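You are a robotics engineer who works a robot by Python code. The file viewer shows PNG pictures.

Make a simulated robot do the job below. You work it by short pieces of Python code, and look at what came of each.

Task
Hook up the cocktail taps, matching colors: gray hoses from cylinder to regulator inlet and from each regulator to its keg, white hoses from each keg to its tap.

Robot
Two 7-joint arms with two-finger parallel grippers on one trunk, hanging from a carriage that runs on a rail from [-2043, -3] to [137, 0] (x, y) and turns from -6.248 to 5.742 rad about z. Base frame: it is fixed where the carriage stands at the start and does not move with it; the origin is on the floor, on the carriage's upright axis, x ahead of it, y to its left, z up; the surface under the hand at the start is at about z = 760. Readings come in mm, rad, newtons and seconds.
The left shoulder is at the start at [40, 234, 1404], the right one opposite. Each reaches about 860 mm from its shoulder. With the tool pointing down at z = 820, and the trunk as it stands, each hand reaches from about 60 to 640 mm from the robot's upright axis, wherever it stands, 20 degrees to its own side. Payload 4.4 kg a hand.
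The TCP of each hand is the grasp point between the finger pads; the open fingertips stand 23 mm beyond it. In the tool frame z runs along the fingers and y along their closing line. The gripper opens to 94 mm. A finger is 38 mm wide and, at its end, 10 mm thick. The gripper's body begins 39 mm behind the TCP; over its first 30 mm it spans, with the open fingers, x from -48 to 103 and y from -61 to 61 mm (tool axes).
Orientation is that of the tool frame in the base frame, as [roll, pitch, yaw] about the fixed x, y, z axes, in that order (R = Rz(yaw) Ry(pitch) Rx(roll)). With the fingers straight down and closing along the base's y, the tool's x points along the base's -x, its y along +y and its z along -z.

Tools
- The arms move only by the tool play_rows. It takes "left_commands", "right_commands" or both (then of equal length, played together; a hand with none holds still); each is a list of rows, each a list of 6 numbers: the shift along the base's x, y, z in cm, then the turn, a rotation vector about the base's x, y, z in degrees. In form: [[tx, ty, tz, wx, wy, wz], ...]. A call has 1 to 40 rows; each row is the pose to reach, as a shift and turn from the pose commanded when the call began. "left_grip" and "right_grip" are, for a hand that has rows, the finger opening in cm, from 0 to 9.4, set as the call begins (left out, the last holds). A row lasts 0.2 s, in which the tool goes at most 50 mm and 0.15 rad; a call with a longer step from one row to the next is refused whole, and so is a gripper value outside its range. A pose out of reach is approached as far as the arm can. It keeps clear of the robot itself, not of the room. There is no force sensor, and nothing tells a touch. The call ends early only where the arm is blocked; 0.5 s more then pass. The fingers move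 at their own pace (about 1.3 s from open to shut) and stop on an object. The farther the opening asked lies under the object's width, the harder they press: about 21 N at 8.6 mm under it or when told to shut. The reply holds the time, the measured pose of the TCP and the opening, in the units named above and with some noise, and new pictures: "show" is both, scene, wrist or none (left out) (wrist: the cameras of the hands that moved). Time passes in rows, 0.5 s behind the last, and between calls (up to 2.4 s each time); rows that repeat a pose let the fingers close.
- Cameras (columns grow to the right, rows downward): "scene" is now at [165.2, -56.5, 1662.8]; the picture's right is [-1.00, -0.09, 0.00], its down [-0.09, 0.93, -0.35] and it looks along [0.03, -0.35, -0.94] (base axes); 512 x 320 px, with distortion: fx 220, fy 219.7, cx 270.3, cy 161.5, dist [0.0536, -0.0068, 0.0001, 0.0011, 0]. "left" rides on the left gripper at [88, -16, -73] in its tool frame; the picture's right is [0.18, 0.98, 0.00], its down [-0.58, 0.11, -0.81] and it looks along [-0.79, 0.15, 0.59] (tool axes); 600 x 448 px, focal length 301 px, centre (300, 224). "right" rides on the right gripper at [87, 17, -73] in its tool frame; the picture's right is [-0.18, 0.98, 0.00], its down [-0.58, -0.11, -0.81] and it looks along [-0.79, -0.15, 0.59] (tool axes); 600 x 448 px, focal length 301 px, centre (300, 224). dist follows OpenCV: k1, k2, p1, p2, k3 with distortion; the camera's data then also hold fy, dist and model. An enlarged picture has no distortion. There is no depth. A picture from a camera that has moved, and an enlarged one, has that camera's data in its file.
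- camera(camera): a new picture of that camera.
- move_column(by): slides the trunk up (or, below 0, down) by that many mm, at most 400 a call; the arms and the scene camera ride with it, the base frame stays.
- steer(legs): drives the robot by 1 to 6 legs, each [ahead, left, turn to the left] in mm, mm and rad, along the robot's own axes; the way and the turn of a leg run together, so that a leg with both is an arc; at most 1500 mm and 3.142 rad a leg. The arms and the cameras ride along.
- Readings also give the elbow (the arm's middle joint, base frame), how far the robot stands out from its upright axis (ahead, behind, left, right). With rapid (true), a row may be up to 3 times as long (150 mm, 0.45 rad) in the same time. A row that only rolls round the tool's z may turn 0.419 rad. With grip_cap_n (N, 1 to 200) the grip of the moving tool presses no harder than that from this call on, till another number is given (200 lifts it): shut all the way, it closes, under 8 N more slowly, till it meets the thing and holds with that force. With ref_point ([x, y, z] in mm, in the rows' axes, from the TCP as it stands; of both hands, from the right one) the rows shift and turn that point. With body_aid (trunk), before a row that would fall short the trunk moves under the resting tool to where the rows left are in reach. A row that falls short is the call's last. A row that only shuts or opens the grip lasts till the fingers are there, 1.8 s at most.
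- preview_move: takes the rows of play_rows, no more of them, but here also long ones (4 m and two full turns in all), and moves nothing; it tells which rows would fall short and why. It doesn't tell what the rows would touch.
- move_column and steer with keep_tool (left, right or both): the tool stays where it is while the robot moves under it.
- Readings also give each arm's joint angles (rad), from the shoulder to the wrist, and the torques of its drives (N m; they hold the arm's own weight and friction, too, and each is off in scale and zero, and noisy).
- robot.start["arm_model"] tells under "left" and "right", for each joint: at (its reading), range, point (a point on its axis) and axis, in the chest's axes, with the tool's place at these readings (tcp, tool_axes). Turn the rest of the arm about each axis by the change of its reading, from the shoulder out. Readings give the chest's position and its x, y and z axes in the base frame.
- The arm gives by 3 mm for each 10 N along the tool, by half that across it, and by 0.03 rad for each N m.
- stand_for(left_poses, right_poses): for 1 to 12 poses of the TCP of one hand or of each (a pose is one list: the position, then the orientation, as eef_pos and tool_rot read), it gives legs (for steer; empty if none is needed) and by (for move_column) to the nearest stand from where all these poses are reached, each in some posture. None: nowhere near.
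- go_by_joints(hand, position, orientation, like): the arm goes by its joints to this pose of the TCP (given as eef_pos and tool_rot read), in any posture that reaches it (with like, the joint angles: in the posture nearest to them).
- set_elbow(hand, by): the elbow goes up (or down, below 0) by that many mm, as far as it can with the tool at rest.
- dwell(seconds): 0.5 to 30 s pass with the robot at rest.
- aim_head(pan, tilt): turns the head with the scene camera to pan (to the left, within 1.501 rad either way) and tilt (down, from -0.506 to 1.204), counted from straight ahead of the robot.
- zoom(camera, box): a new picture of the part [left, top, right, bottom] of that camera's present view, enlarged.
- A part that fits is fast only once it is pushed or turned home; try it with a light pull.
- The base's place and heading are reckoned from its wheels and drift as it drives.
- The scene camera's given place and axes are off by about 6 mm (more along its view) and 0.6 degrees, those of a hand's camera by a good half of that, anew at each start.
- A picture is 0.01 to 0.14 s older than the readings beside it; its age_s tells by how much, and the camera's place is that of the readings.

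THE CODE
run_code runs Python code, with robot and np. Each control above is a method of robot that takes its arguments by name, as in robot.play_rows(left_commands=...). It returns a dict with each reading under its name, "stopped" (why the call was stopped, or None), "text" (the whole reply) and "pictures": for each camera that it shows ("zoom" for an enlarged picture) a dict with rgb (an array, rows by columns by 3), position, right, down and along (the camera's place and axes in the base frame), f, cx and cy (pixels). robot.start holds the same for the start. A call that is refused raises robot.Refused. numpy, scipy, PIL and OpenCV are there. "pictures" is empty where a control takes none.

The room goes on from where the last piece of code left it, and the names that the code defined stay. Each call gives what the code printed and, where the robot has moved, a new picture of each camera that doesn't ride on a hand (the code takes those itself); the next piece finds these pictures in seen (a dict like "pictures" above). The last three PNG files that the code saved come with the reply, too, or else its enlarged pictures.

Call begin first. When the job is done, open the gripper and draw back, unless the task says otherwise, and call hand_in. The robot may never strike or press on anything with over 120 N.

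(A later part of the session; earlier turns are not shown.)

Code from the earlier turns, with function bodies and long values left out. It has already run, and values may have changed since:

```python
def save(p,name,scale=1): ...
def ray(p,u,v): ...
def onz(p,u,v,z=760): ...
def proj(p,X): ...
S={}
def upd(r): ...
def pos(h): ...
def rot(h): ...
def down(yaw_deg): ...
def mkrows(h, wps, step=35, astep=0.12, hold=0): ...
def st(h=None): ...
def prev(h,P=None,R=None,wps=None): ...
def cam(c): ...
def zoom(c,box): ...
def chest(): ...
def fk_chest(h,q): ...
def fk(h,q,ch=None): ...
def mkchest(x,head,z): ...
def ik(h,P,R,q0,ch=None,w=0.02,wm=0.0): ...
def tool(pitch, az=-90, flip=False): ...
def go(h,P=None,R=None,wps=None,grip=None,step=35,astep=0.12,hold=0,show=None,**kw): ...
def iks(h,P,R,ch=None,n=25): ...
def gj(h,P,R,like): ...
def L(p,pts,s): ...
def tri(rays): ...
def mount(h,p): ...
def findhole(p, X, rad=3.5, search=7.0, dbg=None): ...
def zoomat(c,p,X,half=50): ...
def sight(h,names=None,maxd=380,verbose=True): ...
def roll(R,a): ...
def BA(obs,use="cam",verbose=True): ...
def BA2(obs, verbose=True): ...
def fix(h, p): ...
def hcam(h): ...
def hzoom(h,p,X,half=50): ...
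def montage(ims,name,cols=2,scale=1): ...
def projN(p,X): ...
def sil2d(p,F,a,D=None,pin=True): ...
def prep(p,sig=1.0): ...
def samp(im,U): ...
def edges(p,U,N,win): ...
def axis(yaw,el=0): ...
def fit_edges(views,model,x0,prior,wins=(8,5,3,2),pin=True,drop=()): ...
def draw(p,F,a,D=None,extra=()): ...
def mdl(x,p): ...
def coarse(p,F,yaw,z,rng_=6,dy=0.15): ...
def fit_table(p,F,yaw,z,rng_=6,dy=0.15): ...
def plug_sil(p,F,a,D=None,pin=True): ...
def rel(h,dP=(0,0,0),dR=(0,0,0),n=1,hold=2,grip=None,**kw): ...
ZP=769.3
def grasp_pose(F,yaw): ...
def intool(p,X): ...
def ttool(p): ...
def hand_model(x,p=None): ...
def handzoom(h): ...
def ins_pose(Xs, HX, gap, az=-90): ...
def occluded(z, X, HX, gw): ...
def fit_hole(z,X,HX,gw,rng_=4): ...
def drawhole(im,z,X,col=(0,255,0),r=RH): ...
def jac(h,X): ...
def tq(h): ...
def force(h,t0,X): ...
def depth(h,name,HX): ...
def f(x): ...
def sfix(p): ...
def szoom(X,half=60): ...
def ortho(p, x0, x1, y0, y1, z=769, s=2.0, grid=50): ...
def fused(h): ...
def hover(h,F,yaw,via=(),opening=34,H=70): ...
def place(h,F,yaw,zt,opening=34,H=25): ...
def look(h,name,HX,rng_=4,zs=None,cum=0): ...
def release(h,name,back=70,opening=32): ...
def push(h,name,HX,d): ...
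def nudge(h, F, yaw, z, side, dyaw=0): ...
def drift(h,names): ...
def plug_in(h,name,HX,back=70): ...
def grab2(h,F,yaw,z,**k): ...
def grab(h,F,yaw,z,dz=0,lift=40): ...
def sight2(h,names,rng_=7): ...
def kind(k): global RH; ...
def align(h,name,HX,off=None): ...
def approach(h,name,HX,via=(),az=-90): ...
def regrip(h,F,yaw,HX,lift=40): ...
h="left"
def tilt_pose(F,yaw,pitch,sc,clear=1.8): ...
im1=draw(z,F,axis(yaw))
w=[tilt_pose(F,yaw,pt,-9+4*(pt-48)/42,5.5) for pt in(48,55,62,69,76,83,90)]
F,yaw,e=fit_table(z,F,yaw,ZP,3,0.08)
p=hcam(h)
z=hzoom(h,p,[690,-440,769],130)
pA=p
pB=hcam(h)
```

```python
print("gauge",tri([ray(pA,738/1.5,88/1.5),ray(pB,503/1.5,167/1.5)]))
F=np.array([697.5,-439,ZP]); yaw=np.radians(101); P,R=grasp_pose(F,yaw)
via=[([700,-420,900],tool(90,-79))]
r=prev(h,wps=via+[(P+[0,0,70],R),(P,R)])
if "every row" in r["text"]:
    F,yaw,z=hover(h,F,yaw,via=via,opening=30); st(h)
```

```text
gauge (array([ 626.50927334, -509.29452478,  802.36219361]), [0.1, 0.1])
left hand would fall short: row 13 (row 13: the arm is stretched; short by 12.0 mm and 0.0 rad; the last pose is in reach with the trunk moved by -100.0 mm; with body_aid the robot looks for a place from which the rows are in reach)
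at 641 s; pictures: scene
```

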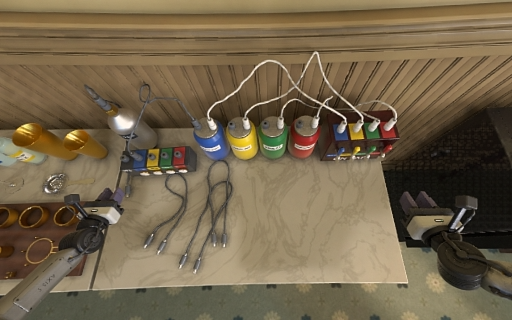

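```python
upd(robot.move_column(by=-110,keep_tool="both")); st(); print(S["chest position"])
r=prev(h,wps=via+[(P+[0,0,70],R),(P,R)])
if "every row" in r["text"]:
    F,yaw,z=hover(h,F,yaw,via=via,opening=30); st(h)
```

```text
left [ 660.5 -400.   900.3] [-180.   -65.1  -89.8] grip 25.9 q [-0.469, 1.089, -0.182, 1.648, -1.262, -0.229, -0.794] elbow [684.4, 5.4, 1163.7]
right [-260.9 -330.2 1058.5] [180.  -59.9 -89.8] grip 31.6 q [0.62, 1.611, -1.525, 2.482, -0.485, -0.922, -1.271] elbow [-489.2, -42.2, 1322.9]
[121.6, 1.5, 1336.6]
left hand would fall short: row 13 (row 13: joint 7 at its end (1 is at the shoulder); short by 32.0 mm and 0.0 rad; another posture of the arm reaches the last pose; with body_aid the robot looks for a place from which the rows are in reach)
at 643 s; pictures: scene
```

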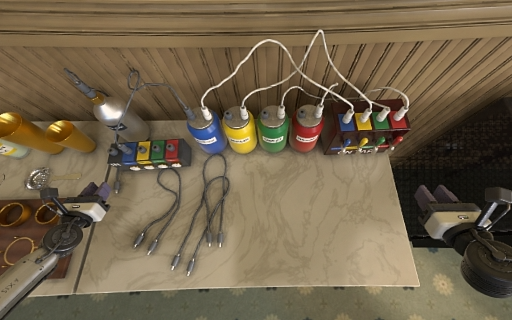

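```python
print("grasp"); o1=iks(h,P,R,None,20)
print("high"); o2=iks(h,[690,-380,980],tool(80,-79),None,20)
print("ins"); o3=iks(h,[679,-538,895],tool(0,-90),None,20)
```

```text
grasp
   [ 0.73  0.91 -1.34  0.78 -1.6   0.9   0.03] m0.75 elbow [ 630. -218. 1151.]
   [ 0.92  0.2   1.82  0.78  2.    1.08 -0.97] m0.60 elbow [ 456. -325. 1112.]
   [ 0.83  0.19  1.58  0.78 -0.93 -1.17  2.23] m0.59 elbow [ 453. -308. 1091.]
   [ 0.5   0.33  0.71  0.78 -0.1  -1.37  2.6 ] m0.41 elbow [ 494. -229. 1042.]
high
   [ 0.05  1.52 -0.58  1.77 -1.84  0.91  0.51] m0.75 elbow [ 729.  -72. 1303.]
   [ 0.34  1.54 -0.89  1.77 -1.83  0.89  0.52] m0.75 elbow [ 729.  -76. 1308.]
   [ 1.55  0.09  2.13  1.77  1.92  1.06 -1.8 ] m0.44 elbow [ 412. -411. 1311.]
   [ 1.39  0.01  1.97  1.77 -1.12 -1.24  1.42] m0.41 elbow [ 385. -407. 1259.]
   [ 0.42  1.54 -0.97  1.77  1.32 -0.88 -2.62] m0.38 elbow [ 729.  -76. 1309.]
   [-0.79  1.81  0.    1.77 -1.68  0.6   0.59] m0.36 elbow [ 719. -129. 1376.]
   [-0.79  1.82 -0.    1.77  1.47 -0.59 -2.55] m0.36 elbow [ 718. -131. 1378.]
   [-0.96  2.29 -0.33  1.77  2.67 -0.07  2.91] m0.09 elbow [ 641. -258. 1449.]
   [ 0.4   0.13  0.95  1.77 -0.14 -1.97  2.33] m0.04 elbow [ 428. -202. 1005.]
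ins
   [ 0.53  1.   -1.35  1.02 -1.67 -0.85 -0.02] m0.99 elbow [ 653. -165. 1143.]
   [ 0.18  0.32  0.56  1.02 -1.11  0.68 -1.93] m0.72 elbow [ 488. -131.  997.]
   [ 0.29  0.19  0.86  1.02  1.66 -0.86  1.29] m0.59 elbow [ 449. -166.  995.]
at 643 s; pictures: none, as the robot has not moved
```

```python
go(h,[670,-350,1020],tool(30,-85),hold=1)
gj(h,[690,-370,1010],tool(75,-79),[0.34,1.54,-0.89,1.77,-1.83,0.8,0.52]); st(h)
r=prev(h,wps=via+[(P+[0,0,70],R),(P,R)])
if "every row" in r["text"]:
    F,yaw,z=hover(h,F,yaw,via=via,opening=30); st(h)
```

```text
left [ 690.3 -370.5 1010.8] [-179.9  -15.4  -79.2] grip 25.9 q [0.227, 1.669, -0.824, 1.88, -1.852, 0.747, 0.607] elbow [728.0, -64.4, 1352.2]
every row is in reach
plug [ 696.8 -439.3  769.3] yaw 102.0 e 0.26 in tool [-23.7   0.   37.7] | free [ 696.51 -438.85  768.35    1.79   -0.05]
left [ 702.2 -462.3  807.2] [-179.9   -0.1  -77.8] grip 29.9 q [0.532, 0.923, -0.874, 0.916, -1.909, 1.07, 0.089] elbow [639.7, -187.1, 1132.9]
at 651 s; pictures: scene, a.png
```

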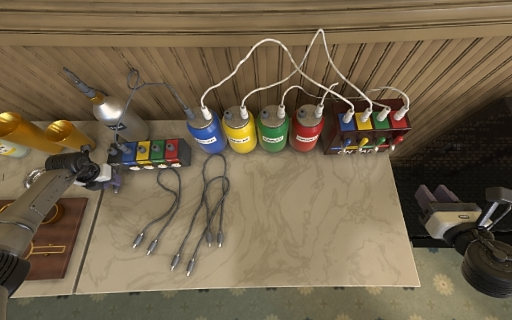

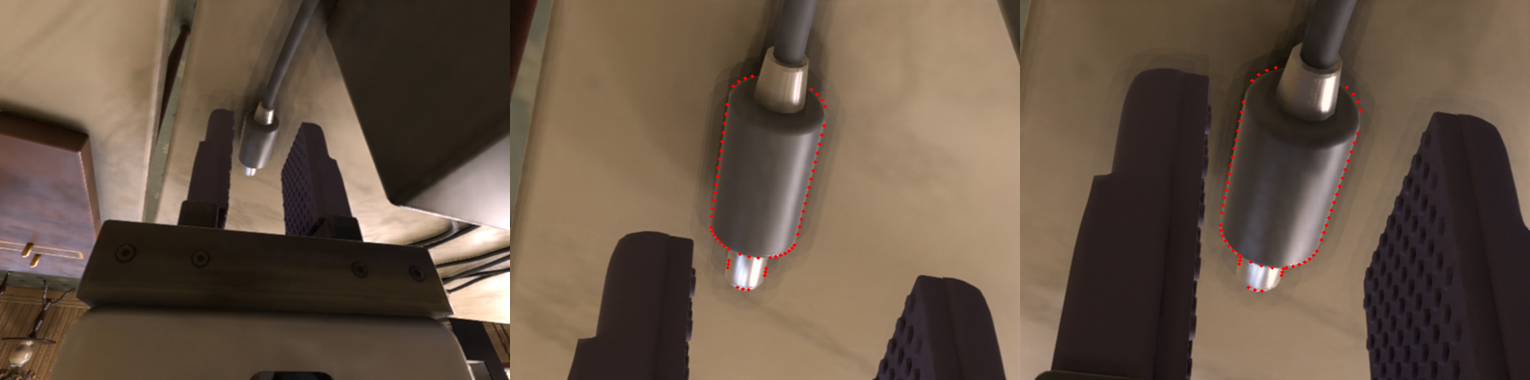

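```python
HX=grab(h,F,yaw,z)
w=[([700,-420,950],tool(70,-80)),([690,-430,1080],tool(0,-88))]; _=prev(h,wps=w)
go(h,wps=w,step=22,hold=3); st(h)
save(szoom([690,-600,1000],100),"a.png",1.8); save(cam(h),"c.png",1.3)
```

```text
down: tcp z 784.4 F [0.6 0.6 0.6] expected in tool [-24.1   0.2  15.2]
in hand [-26.794   0.008  17.161   0.008] 0.18 lifted [-27.05   -0.045  17.31    0.011] 0.19 grip 17.5
every row is in reach
left [ 689.8 -431.4 1081.8] [-137.8  -89.8 -130.4] grip 17.5 q [-0.401, 0.646, 0.529, 1.85, -1.497, 0.237, -0.881] elbow [592.5, 42.3, 1055.7]
at 662 s; pictures: scene, b.png, a.png, c.png
```

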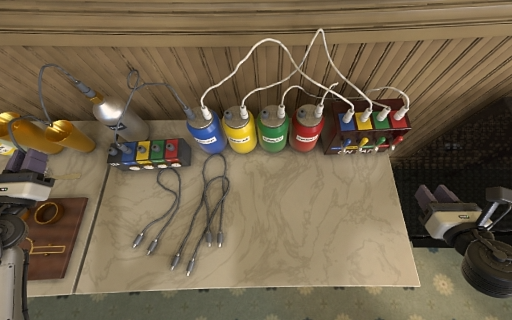

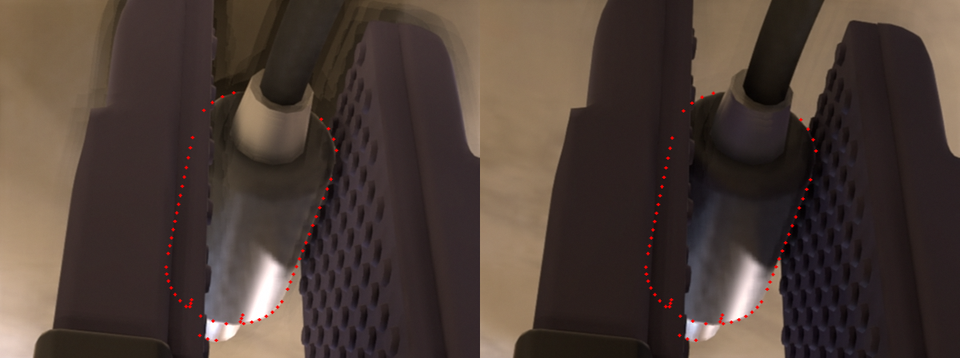

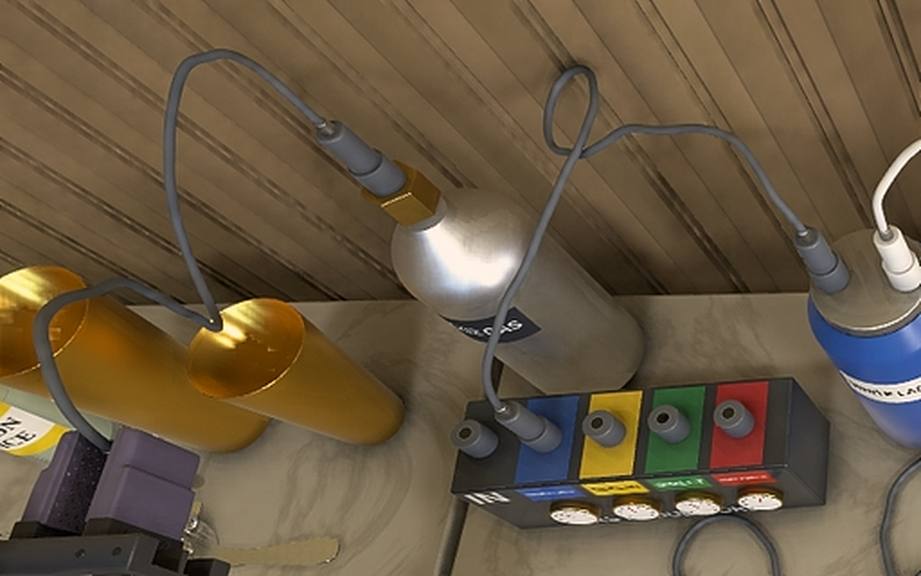

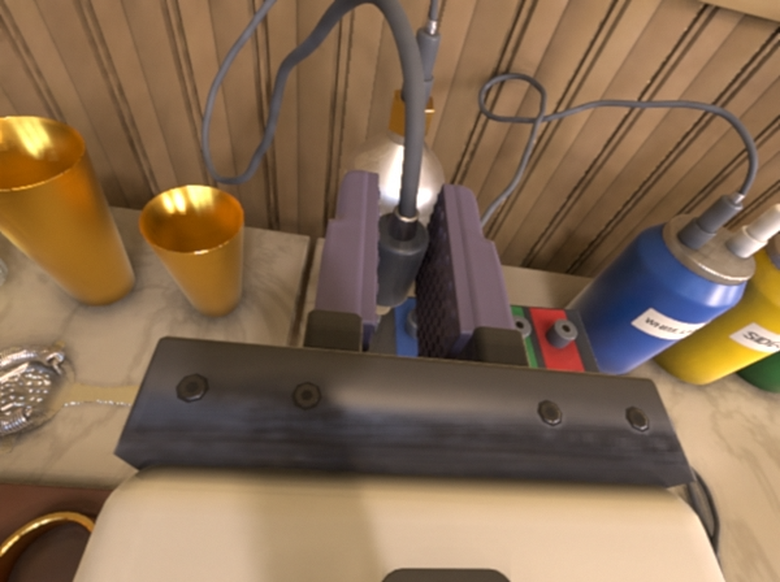

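```python
zs=szoom([690,-600,1000],100); p=hcam(h)
print("cup rim centre",tri([ray(zs,247/1.8,348/1.8),ray(p,193/1.3,222/1.3)]))
print("cup base front",onz(p,214/1.3,315/1.3,760),onz(zs,362/1.8,443/1.8,760))
def match(pa,uva,pb,curve):
    c=np.array(curve,float); t=np.linspace(0,len(c)-1,300); cc=np.c_[np.interp(t,range(len(c)),c[:,0]),np.interp(t,range(len(c)),c[:,1])]
    rs=[tri([ray(pa,*uva),ray(pb,*q)]) for q in cc]; i=np.argmin([r[1][0] for r in rs]); return rs[i][0].round(),rs[i][1][0]
cv=np.array([(375,2),(345,5),(320,35),(285,70),(272,125),(255,170),(232,181),(210,165),(206,120),(220,75),(245,35),(270,0)])/1.3
for uv in[(45,330),(120,284),(170,302),(218,325),(195,275),(172,200),(172,110)]: print(uv,match(zs,np.array(uv)/1.8,p,cv))
```

```text
cup rim centre (array([ 850.07689506, -620.76538848,  886.53465878]), [1.1, 1.1])
cup base front [ 845.59668776 -597.2665563   760.        ] [ 852.38764116 -597.30128657  760.        ]
(45, 330) (array([ 726., -506., 1111.]), 0.0)
(120, 284) (array([ 800., -590., 1027.]), 0.1)
(170, 302) (array([ 760., -574., 1029.]), 0.0)
(218, 325) (array([ 797., -597.,  963.]), 0.2)
(195, 275) (array([ 766., -602., 1016.]), 0.0)
(172, 200) (array([ 736., -619., 1070.]), 0.0)
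(172, 110) (array([ 789., -709., 1047.]), 0.4)
at 662 s; pictures: 1391_zoom.png
```

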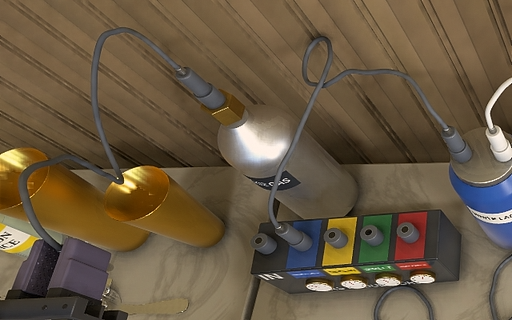

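```python
ims=[]
for P_,az in[([650,-480,1030],-100),([660,-510,985],-100)]:
    go(h,P_,tool(0,az),step=15,hold=3); ims+= [szoom([740,-620,950],80),cam(h)]
montage(ims,"a.png",2,1.2); st(h)
```

```text
left [ 660.  -510.5  985.9] [ 41.4 -89.8  38.8] grip 17.5 q [-0.023, 0.45, 0.452, 1.424, -1.206, 0.628, -1.508] elbow [532.0, -63.5, 1005.1]
at 665 s; pictures: scene, a.png
```

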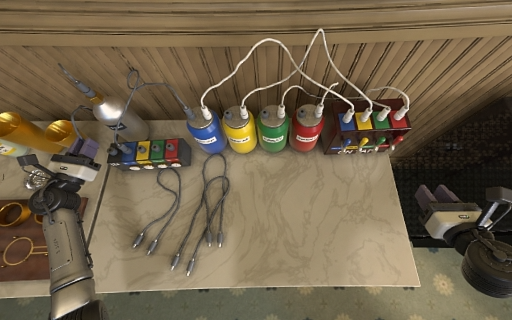

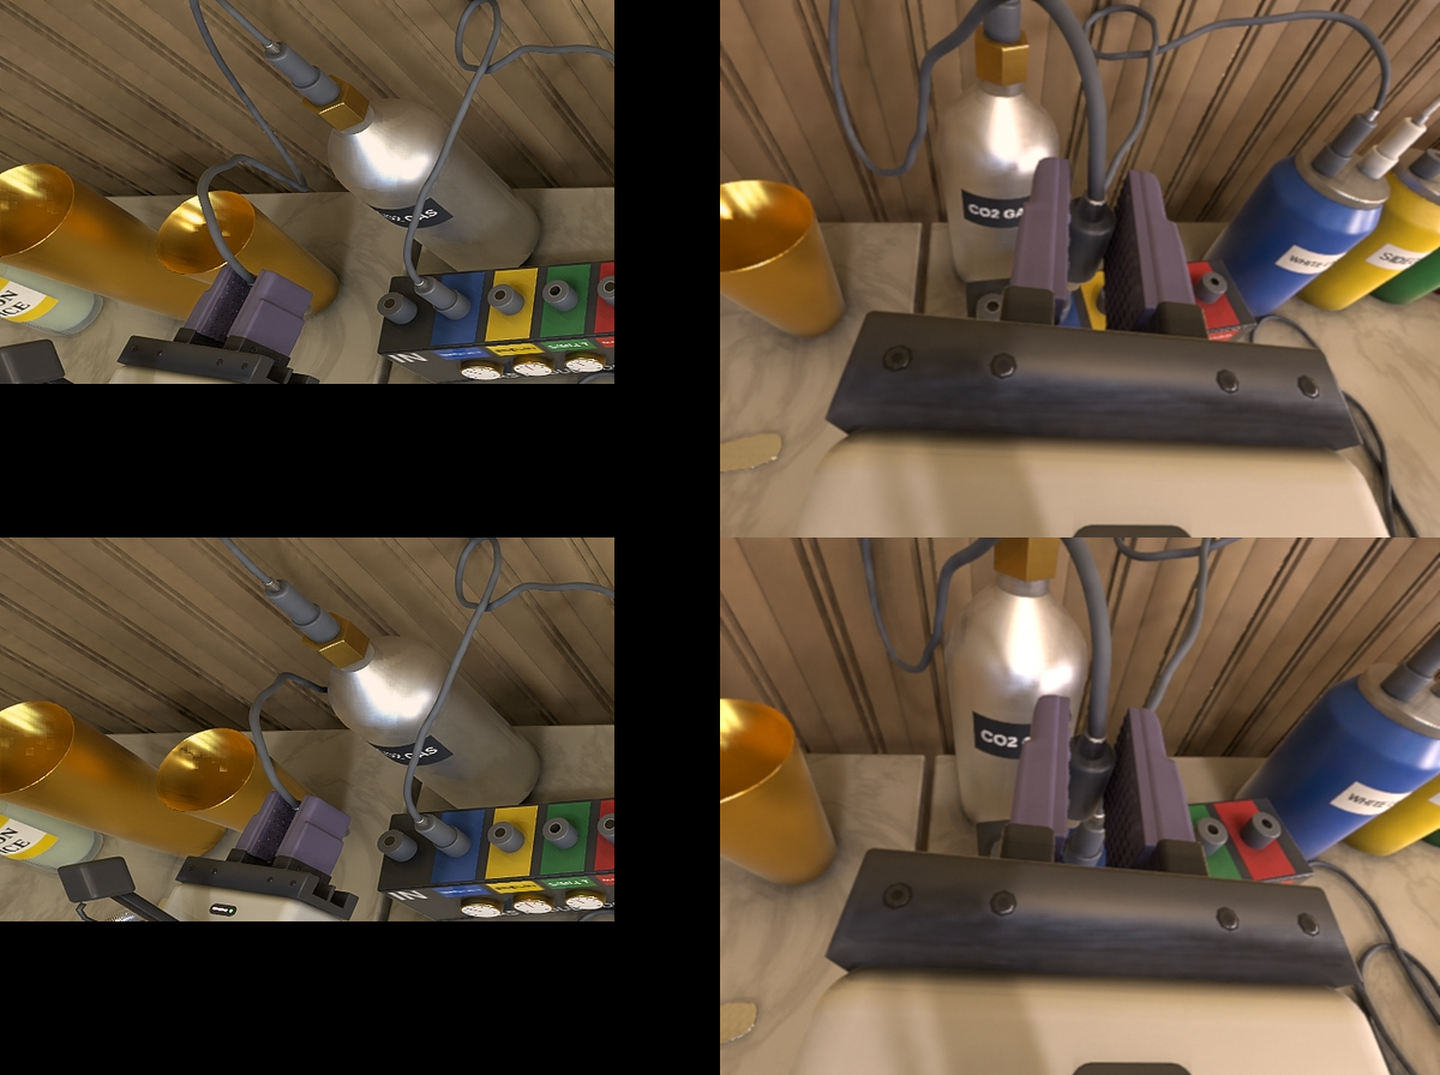

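```python
d,z=approach(h,"rIN",HX,via=[([683,-525,965],tool(0,-96))],az=-96); st(h)
save(szoom([740,-620,920],80),"a.png",1.6)
```

```text
rIN hole-map [ 0.   -0.05  0.  ] score 0.40 vis 0.56 hole-tip [ -5.66   0.38 -12.35] axis [-0.002 -0.002 -1.   ]
left [ 685.7 -537.4  924.5] [165.2 -89.6 -81.2] grip 17.5 q [0.15, 0.4, 0.503, 1.084, -1.14, 0.724, -1.785] elbow [514.5, -125.3, 1003.0]
at 667 s; pictures: scene, d.png, a.png
```

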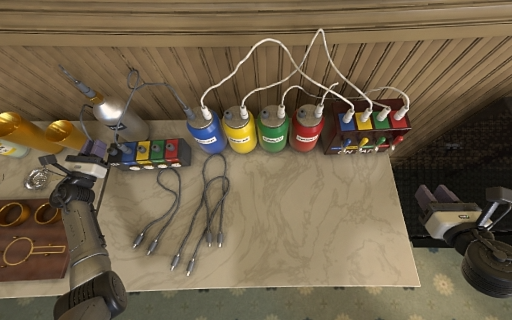

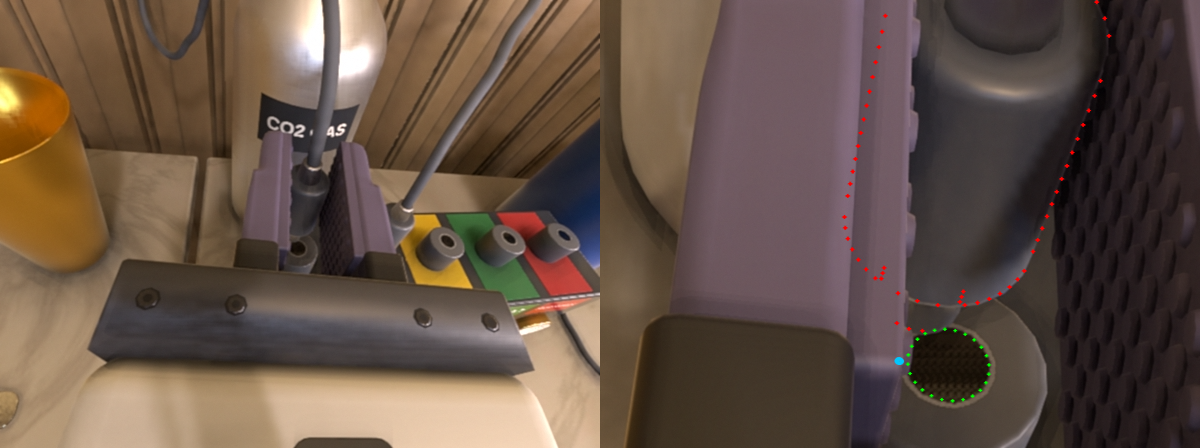

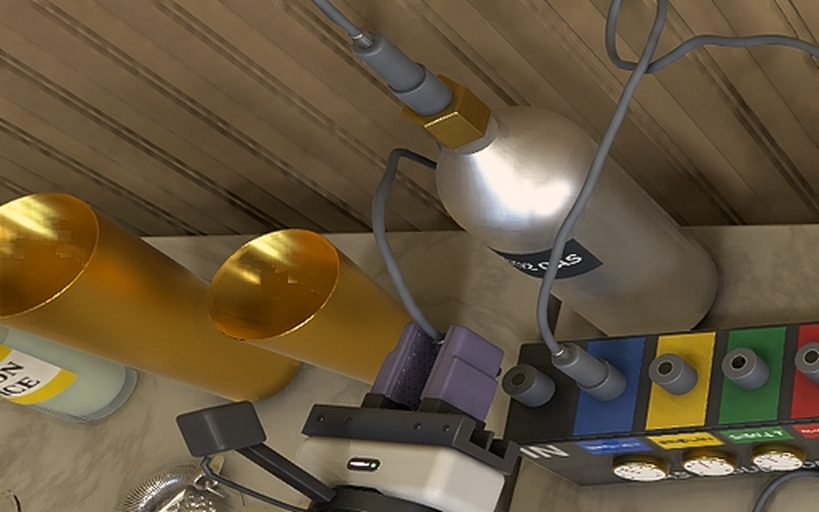

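```python
ok=plug_in(h,"rIN",HX)
```

```text
rIN hole-map [ 0.   -0.05  0.  ] score 0.40 vis 0.56 hole-tip [ -5.66   0.38 -12.35] axis [-0.002 -0.002 -1.   ]
rIN hole-map [-0.9 -0.3  0. ] score 0.40 vis 0.48 hole-tip [-5.5  -0.37 -7.92] axis [-0.001  0.005 -1.   ]
rIN hole-map [-0.3  -0.85  0.  ] score 0.39 vis 0.35 hole-tip [-2.55  0.75 -5.98] axis [-0.001  0.006 -1.   ]
rIN hole-map [ 0.  -0.6  0. ] score 0.31 vis 0.23 hole-tip [-0.18  0.06 -4.37] axis [-0.001  0.008 -1.   ]
depth:force 1.1:0 3.5:1 4.4:1 7.1:3 8.6:5 10.3:7 10.5:11 14.5:10 14.8:10 15.1:12 14.9:18 last F [-4.2  3.4 17.8]
pull 15.9:9 15.0:0 15.6:-4 held
at 682 s; pictures: scene, a.png, b.png, c.png
```

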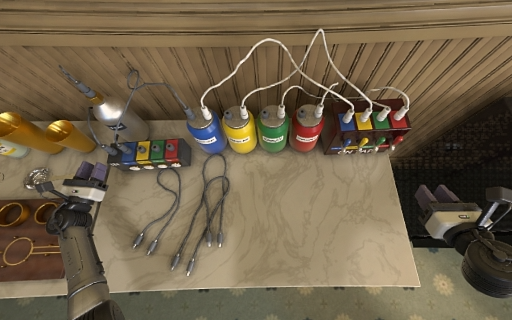

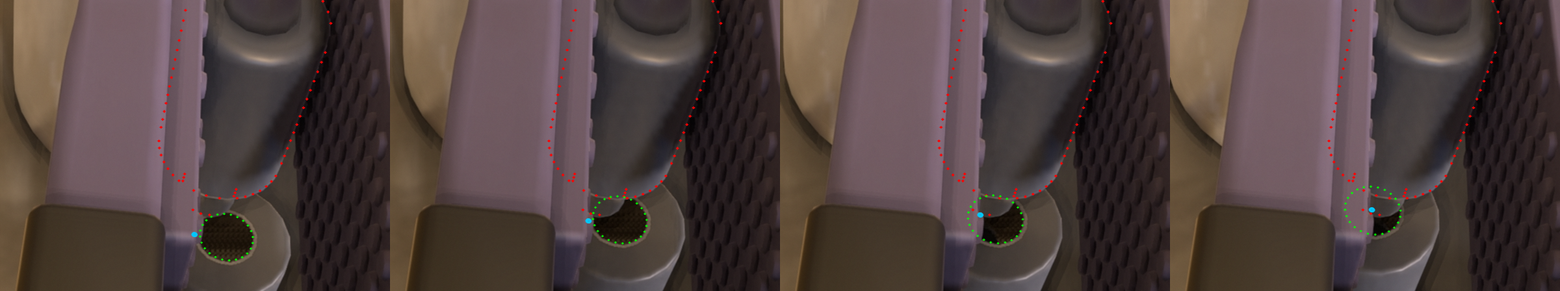

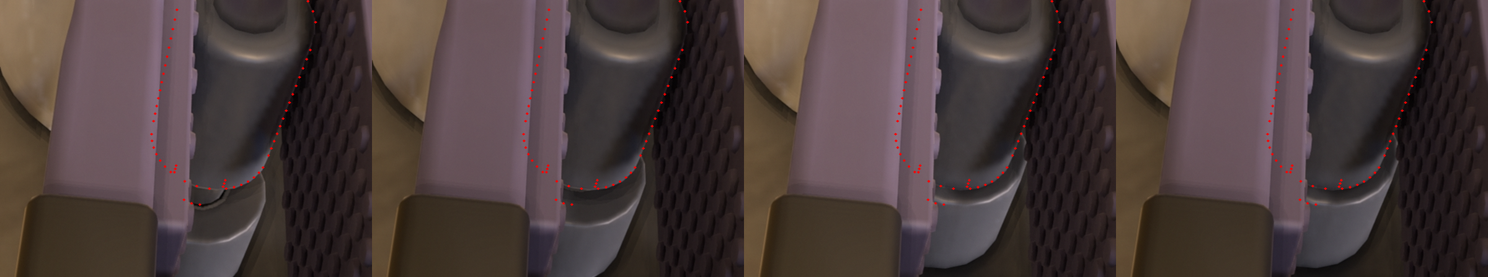

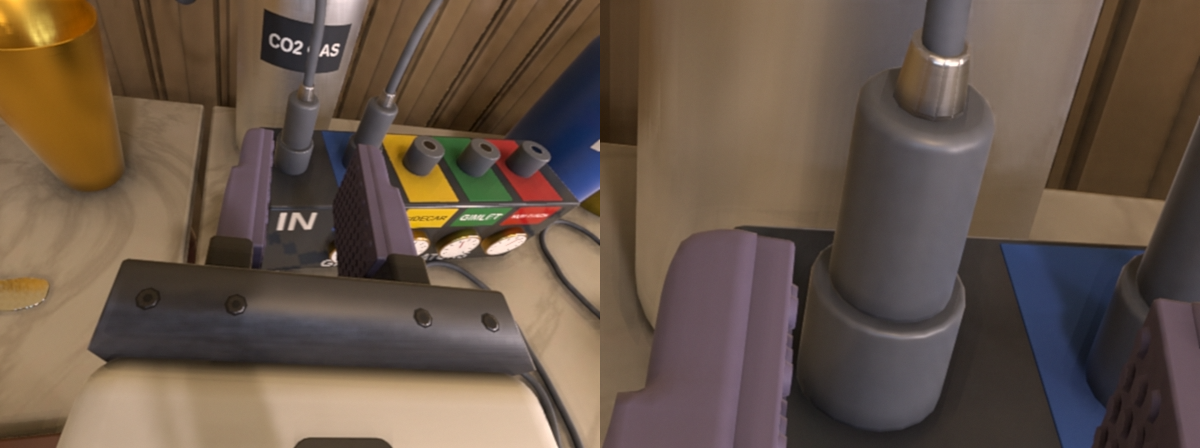

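```python
go(h,wps=[([670,-420,960],tool(5,-96)),([560,-380,1040],tool(35,-95))],hold=1)
upd(robot.move_column(by=70,keep_tool="both")); st(); print(S["chest position"])
P,R=grasp_pose(np.array([531,-222,ZP]),np.radians(66))
print("grasp"); o1=iks(h,P,R,None,16)
print("ins"); o3=iks(h,[257,-619,995],tool(0,-90),None,16)
```

```text
left [ 558.7 -377.9 1039.1] [-179.8  -55.   -95.4] grip 31.7 q [-0.469, 0.489, 0.38, 2.11, -2.403, 0.796, -0.169] elbow [542.8, 79.2, 1100.8]
right [-262.1 -331.  1059. ] [-180.   -59.9  -89.8] grip 31.6 q [0.55, 1.475, -1.592, 2.323, -0.654, -0.949, -1.161] elbow [-479.6, -68.2, 1349.0]
[121.4, -0.8, 1402.6]
grasp
   [ 0.56  1.07 -1.78  1.64  0.67 -0.63 -2.44] m0.56 elbow [ 668. -152. 1224.]
   [-0.3   0.05  0.43  1.64  0.17 -1.38  2.3 ] m0.45 elbow [ 388.   40. 1038.]
   [ 0.12  1.05 -1.16  1.64 -2.45  0.79  0.41] m0.41 elbow [ 665.  -84. 1193.]
   [-0.32  0.76 -0.38  1.64 -2.55  1.06 -0.04] m0.32 elbow [ 605.   15. 1128.]
   [ 0.89 -0.26  2.27  1.64 -0.65 -0.95  0.78] m0.14 elbow [ 281. -316. 1156.]
   [ 0.85 -0.29  2.2   1.64  2.5   0.99 -2.3 ] m0.11 elbow [ 271. -305. 1147.]
   [ 2.97  2.22  2.45  1.64 -2.48  0.93  0.17] m0.00 elbow [ 642.  -28. 1160.]
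   [ 2.97  2.22  2.45  1.64  0.66 -0.93 -2.97] m0.00 elbow [ 642.  -28. 1160.]
ins
   [ 0.5   0.38 -1.04  1.34 -1.16 -0.83 -1.25] m0.78 elbow [ 468. -228. 1096.]
   [ 0.35  0.27 -0.74  1.34  1.82  0.64  1.79] m0.67 elbow [ 433. -191. 1066.]
   [ 0.29  0.2  -0.6   1.34 -1.4  -0.54 -1.39] m0.60 elbow [ 411. -175. 1055.]
   [ 0.18 -0.32  0.17  1.34  2.13 -0.12  0.66] m0.08 elbow [ 243. -136. 1056.]
   [ 0.18 -0.32  0.18  1.34 -1.05  0.13 -2.44] m0.08 elbow [ 241. -136. 1057.]
at 686 s; pictures: scene
```

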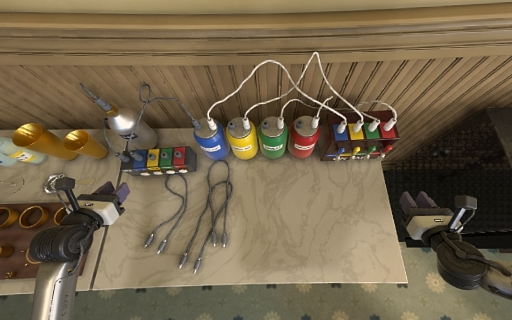

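```python
gj(h,[520,-300,1020],tool(70,-105),[0.6,1.3,-1.7,2.1,0.1,-0.8,-1.9]); st(h)
via=[([520,-250,920],tool(88,-114))]; r=prev(h,wps=via+[(P,R)])
if "every row" in r["text"]:
    F,yaw,z=hover(h,[531,-222],np.radians(66),via=via,opening=34); st(h)
    assert abs(intool(z,F)[1])<2.5
    HX=grab(h,F,yaw,z)
```

```text
left [ 520.6 -300.7 1021.5] [ 179.9  -20.  -104.7] grip 31.7 q [0.592, 1.539, -1.442, 2.262, 0.597, -0.723, -2.246] elbow [728.2, -71.0, 1369.3]
every row is in reach
!! off target [-3.   2.4 -2.3] 
plug [ 533.8 -224.2  769.3] yaw 66.8 e 0.88 in tool [-24.1   1.5  37.3] | free [ 534.51 -221.41  766.75    1.17    0.01]
left [ 525.7 -247.   807.1] [ 179.9    0.3 -113. ] grip 33.7 q [0.44, 1.121, -1.571, 1.696, 0.719, -0.712, -2.546] elbow [676.1, -125.9, 1231.5]
down: tcp z 784.4 F [ 0.2 -0.   1. ] expected in tool [-25.2   0.4  15.1]
in hand [-25.968   0.056  17.287   0.001] 0.19 lifted [-26.129   0.1    17.367   0.003] 0.13 grip 17.0
at 699 s; pictures: scene, a.png, b.png
```

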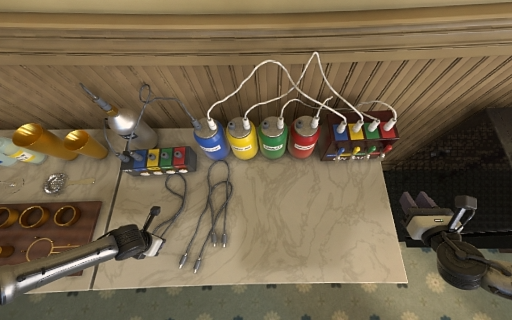

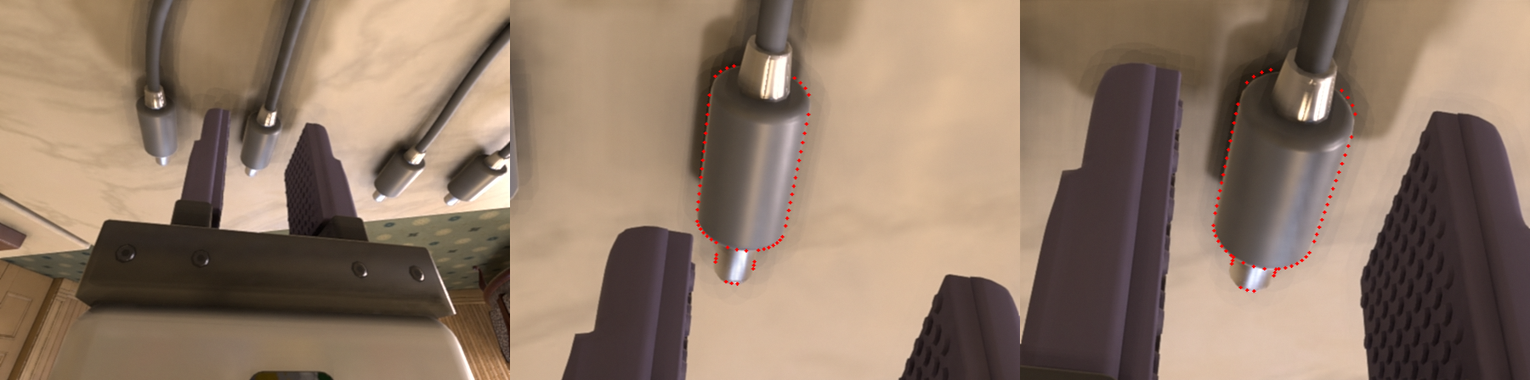

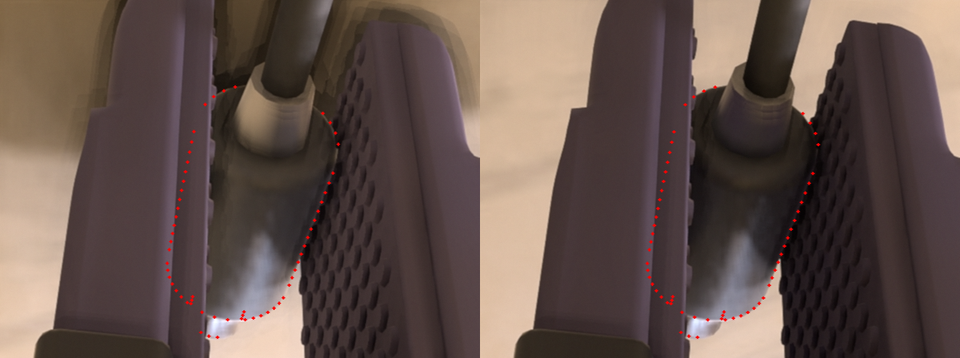

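```python
HX=np.array([-25.1,0.07,16.55,0.002])
w=[([480,-260,960],tool(75,-110)),([300,-420,1060],tool(0,-90)),([255,-520,1060],tool(0))]; _=prev(h,wps=w)
go(h,wps=w,step=28,hold=3); st(h)
save(szoom([380,-480,900],100),"a.png",1.8); save(cam(h),"c.png",1.3)
```

```text
every row is in reach
left [ 254.3 -517.9 1061.5] [-125.8  -89.8 -144.3] grip 17.0 q [0.461, 0.585, -1.194, 1.838, -0.972, -1.121, -1.475] elbow [538.8, -200.6, 1113.3]
at 704 s; pictures: scene, a.png, c.png
```

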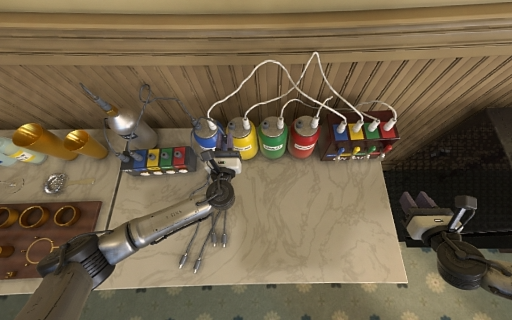

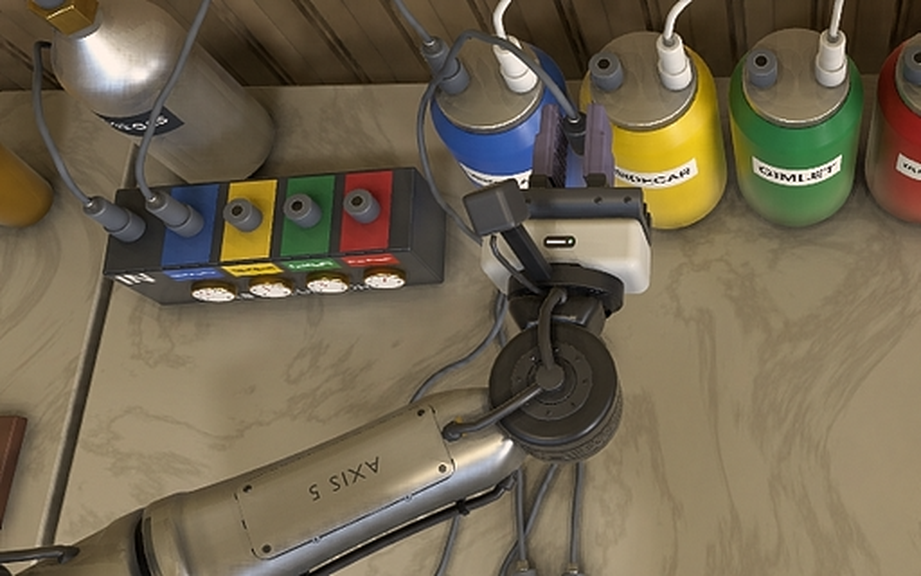

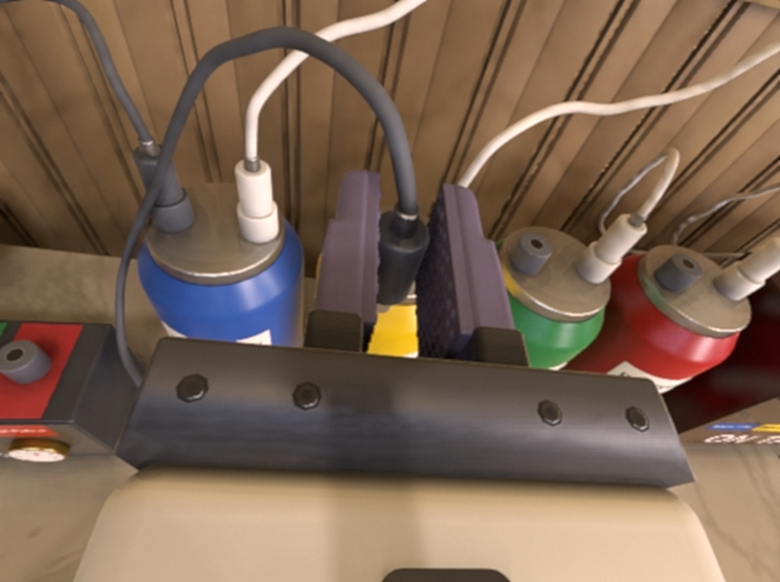

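```python
d,z=approach(h,"kYg",HX,via=[([260,-570,1048],tool(0))]); st(h)
```

```text
kYg hole-map [ 0.   -0.55  0.  ] score 0.45 vis 0.60 hole-tip [ -6.04   0.93 -11.71] axis [-0.007 -0.002 -1.   ]
left [ 264.7 -619.7 1020.9] [ 94.1 -89.6  -4.3] grip 17.0 q [0.588, 0.456, -1.173, 1.414, -1.025, -0.913, -1.258] elbow [495.6, -245.5, 1121.2]
at 707 s; pictures: scene, d.png
```

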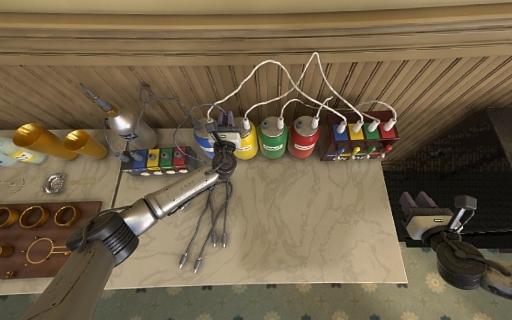

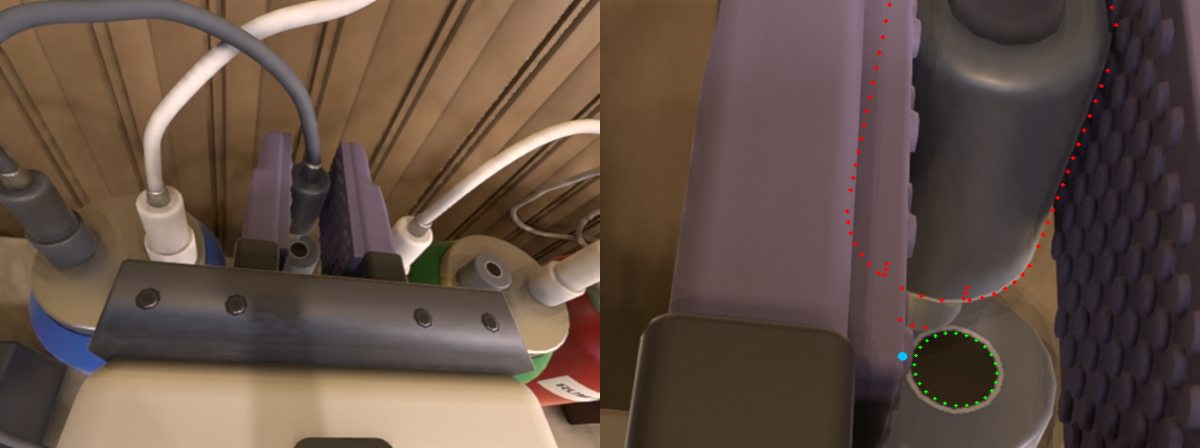

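```python
HX[1]=-0.15
ok=plug_in(h,"kYg",HX)
if ok:
    go(h,wps=[([270,-420,1080],tool(5,-90)),([640,-270,1120],tool(30))],hold=1)
    z=szoom([420,-380,769],100); save({"rgb":ortho(z,180,700,-600,-130,s=2.0)},"d.png")
```

```text
kYg hole-map [-0.05 -0.25  0.  ] score 0.45 vis 0.60 hole-tip [ -6.38   1.19 -11.72] axis [-0.007 -0.002 -1.   ]
kYg hole-map [ 0.1 -1.5  0. ] score 0.47 vis 0.48 hole-tip [-4.41 -0.13 -8.11] axis [ 0.002 -0.002 -1.   ]
kYg hole-map [ 0.2  -0.05  0.  ] score 0.42 vis 0.33 hole-tip [-1.95  0.64 -5.78] axis [ 0.003 -0.003 -1.   ]
kYg hole-map [1.2 0.1 0. ] score 0.29 vis 0.25 hole-tip [-0.25 -0.26 -4.9 ] axis [ 0.003 -0.002 -1.   ]
depth:force 1.1:0 2.4:1 4.0:4 7.3:4 8.5:7 9.1:10 11.6:10 12.7:10 14.0:10 14.0:12 14.3:17 last F [-0.5  4.7 17. ]
pull 14.0:8 14.7:-0 14.7:-1 14.7:-3 13.8:-5 held
!! off target [ 3.6 -0.2  1.8]
at 726 s; pictures: scene, b.png, c.png, d.png
```

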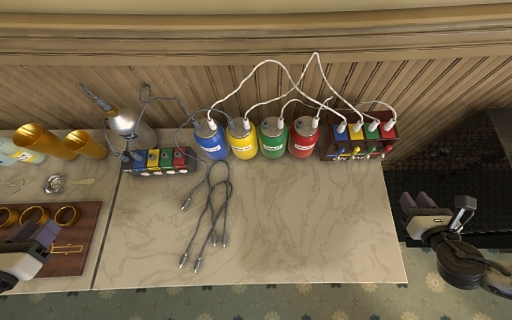

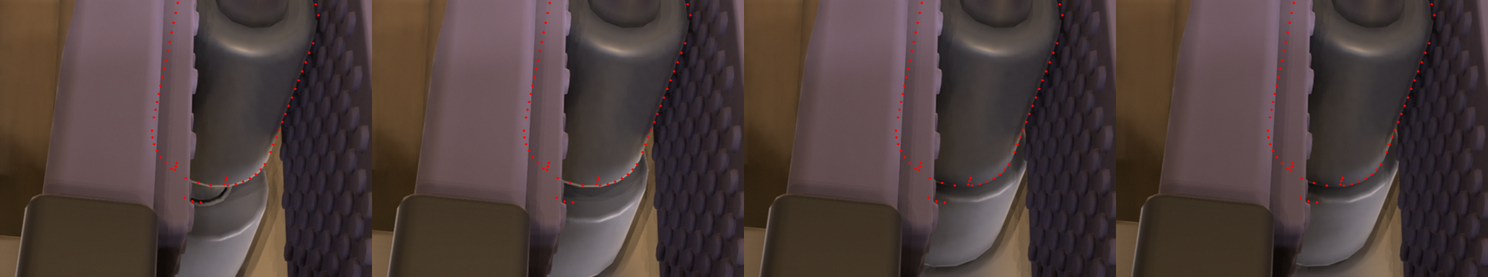

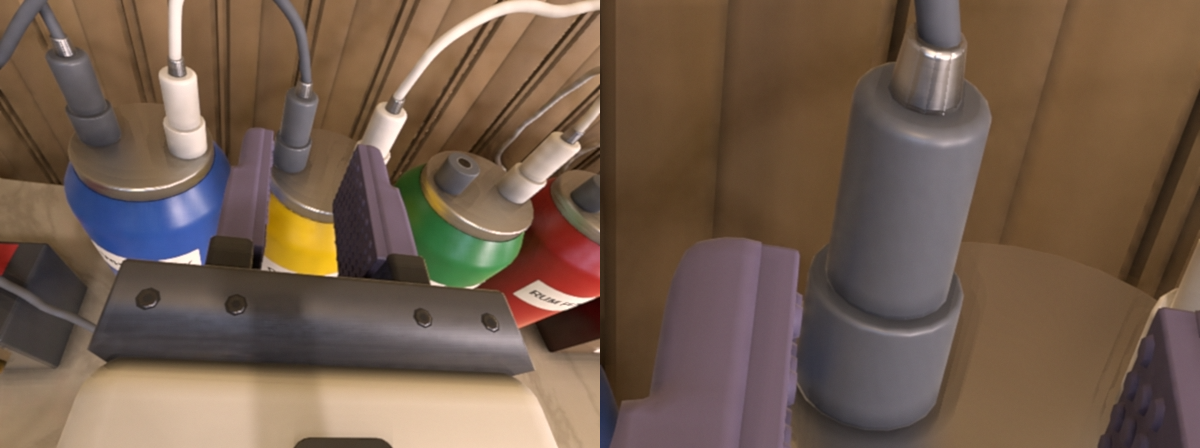

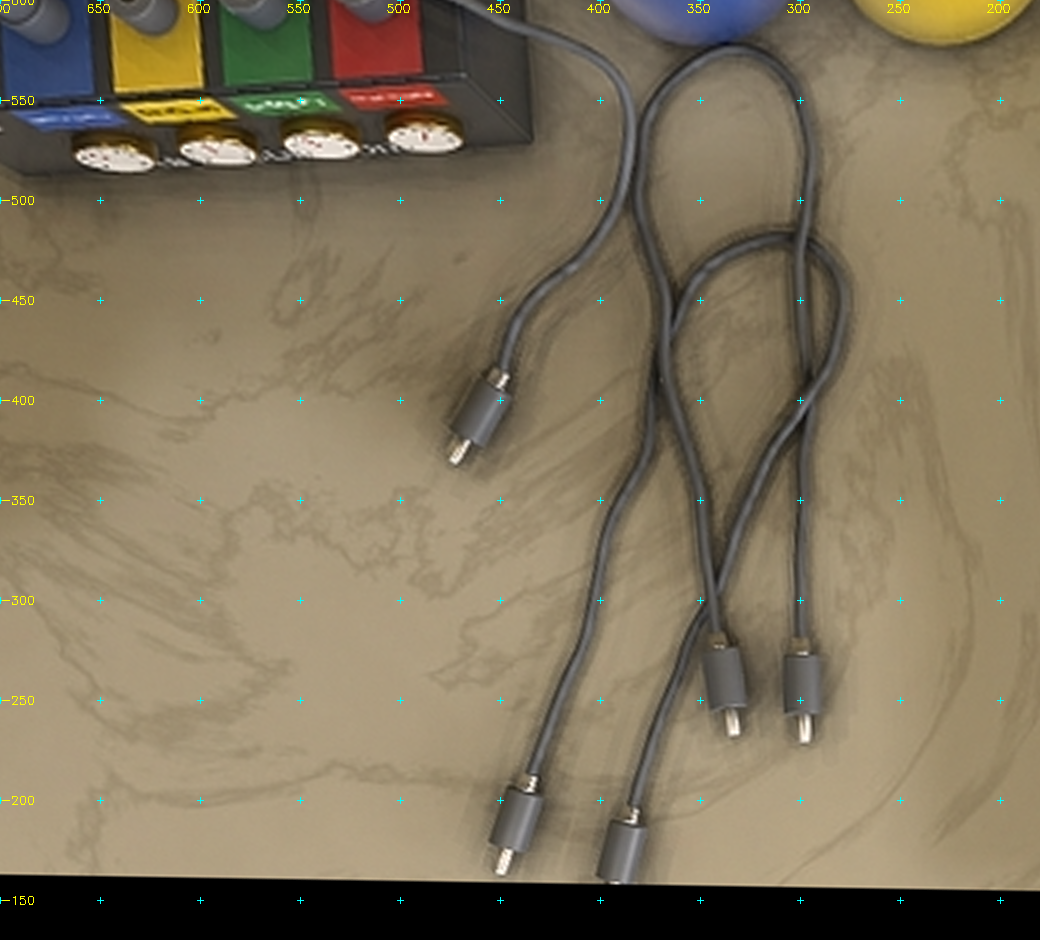

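```python
F=np.array([468,-381,ZP]); yaw=np.radians(58); P,R=grasp_pose(F,yaw)
via=[([500,-330,980],tool(60,-110)),([460,-385,900],tool(88,-122))]; r=prev(h,wps=via+[(P,R)])
if "every row" in r["text"]:
    F,yaw,z=hover(h,F,yaw,via=via,opening=34); st(h)
```

```text
every row is in reach
!! off target [-4.4 -1.3 -1.1] 
plug [ 469.6 -380.5  769.3] yaw 60.7 e 0.49 in tool [-22.7  -0.7  39.4] | free [ 469.4  -380.96  769.15    1.06   -0.05]
left [ 458.3 -399.6  809. ] [ 179.8    0.2 -119.6] grip 33.7 q [0.438, 0.803, -1.159, 1.417, 0.866, -1.03, -2.998] elbow [601.4, -173.2, 1159.2]
at 730 s; pictures: scene, a.png
```

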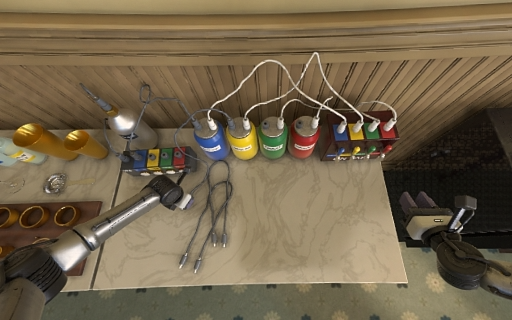

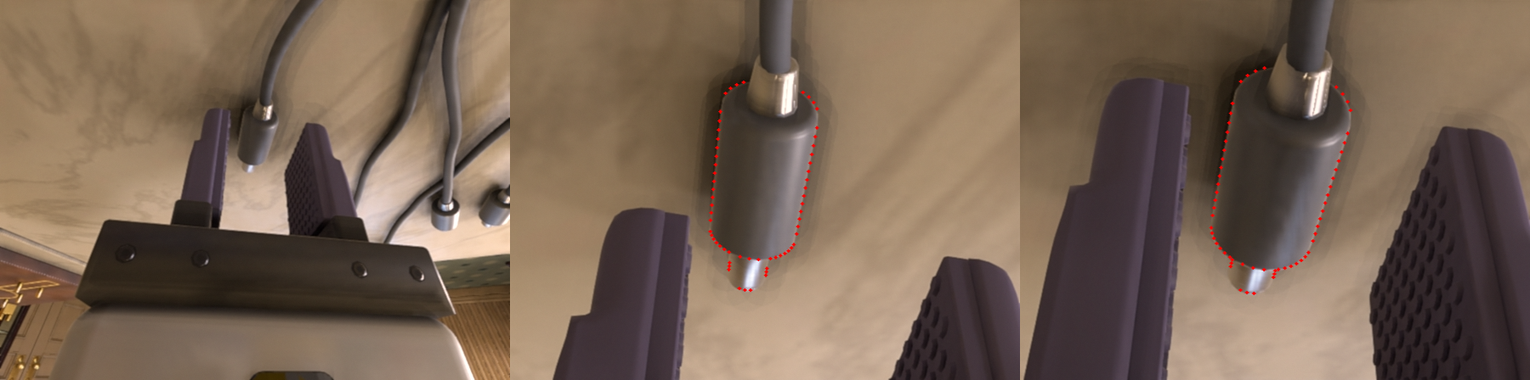

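```python
upd(robot.set_elbow(hand=h,by=45)); st(h)
p=hcam(h); z=hzoom(h,p,F-axis(yaw)*10,90); F,yaw,e=fit_table(z,F,yaw,ZP,3,0.04); print(F,np.degrees(yaw),intool(z,F))
HX=grab(h,F,yaw,z)
w=[([450,-390,960],tool(70,-110)),([430,-450,1180],tool(10,-95)),([470,-570,1330],tool(0,-90))]; _=prev(h,wps=w)
go(h,wps=w,step=28,hold=3); st(h)
save(szoom([400,-620,1100],120),"a.png",1.8); save(cam(h),"c.png",1.3)
```

```text
left [ 458.8 -399.5  808.9] [ 179.9    0.2 -119.6] grip 33.7 q [0.717, 0.84, -1.616, 1.421, 1.0, -0.855, -2.836] elbow [613.1, -221.7, 1196.9]
[ 469.60505806 -380.54234451  769.3       ] 60.711636119685096 [-22.4458794   -0.38488497  39.36860147]
down: tcp z 784.1 F [ 0.2 -0.1  1. ] expected in tool [-24.7   1.4  14.9]
in hand [-24.977  -0.003  16.064   0.004] 0.23 lifted [-25.139   0.018  16.121   0.006] 0.12 grip 17.7
every row is in reach
left [ 471.5 -569.6 1330.9] [-151.4  -89.8 -118.3] grip 17.7 q [0.859, 1.223, -0.956, 2.154, -0.162, -0.864, -1.665] elbow [697.9, -172.8, 1317.3]
at 742 s; pictures: scene, b.png, a.png, c.png
```

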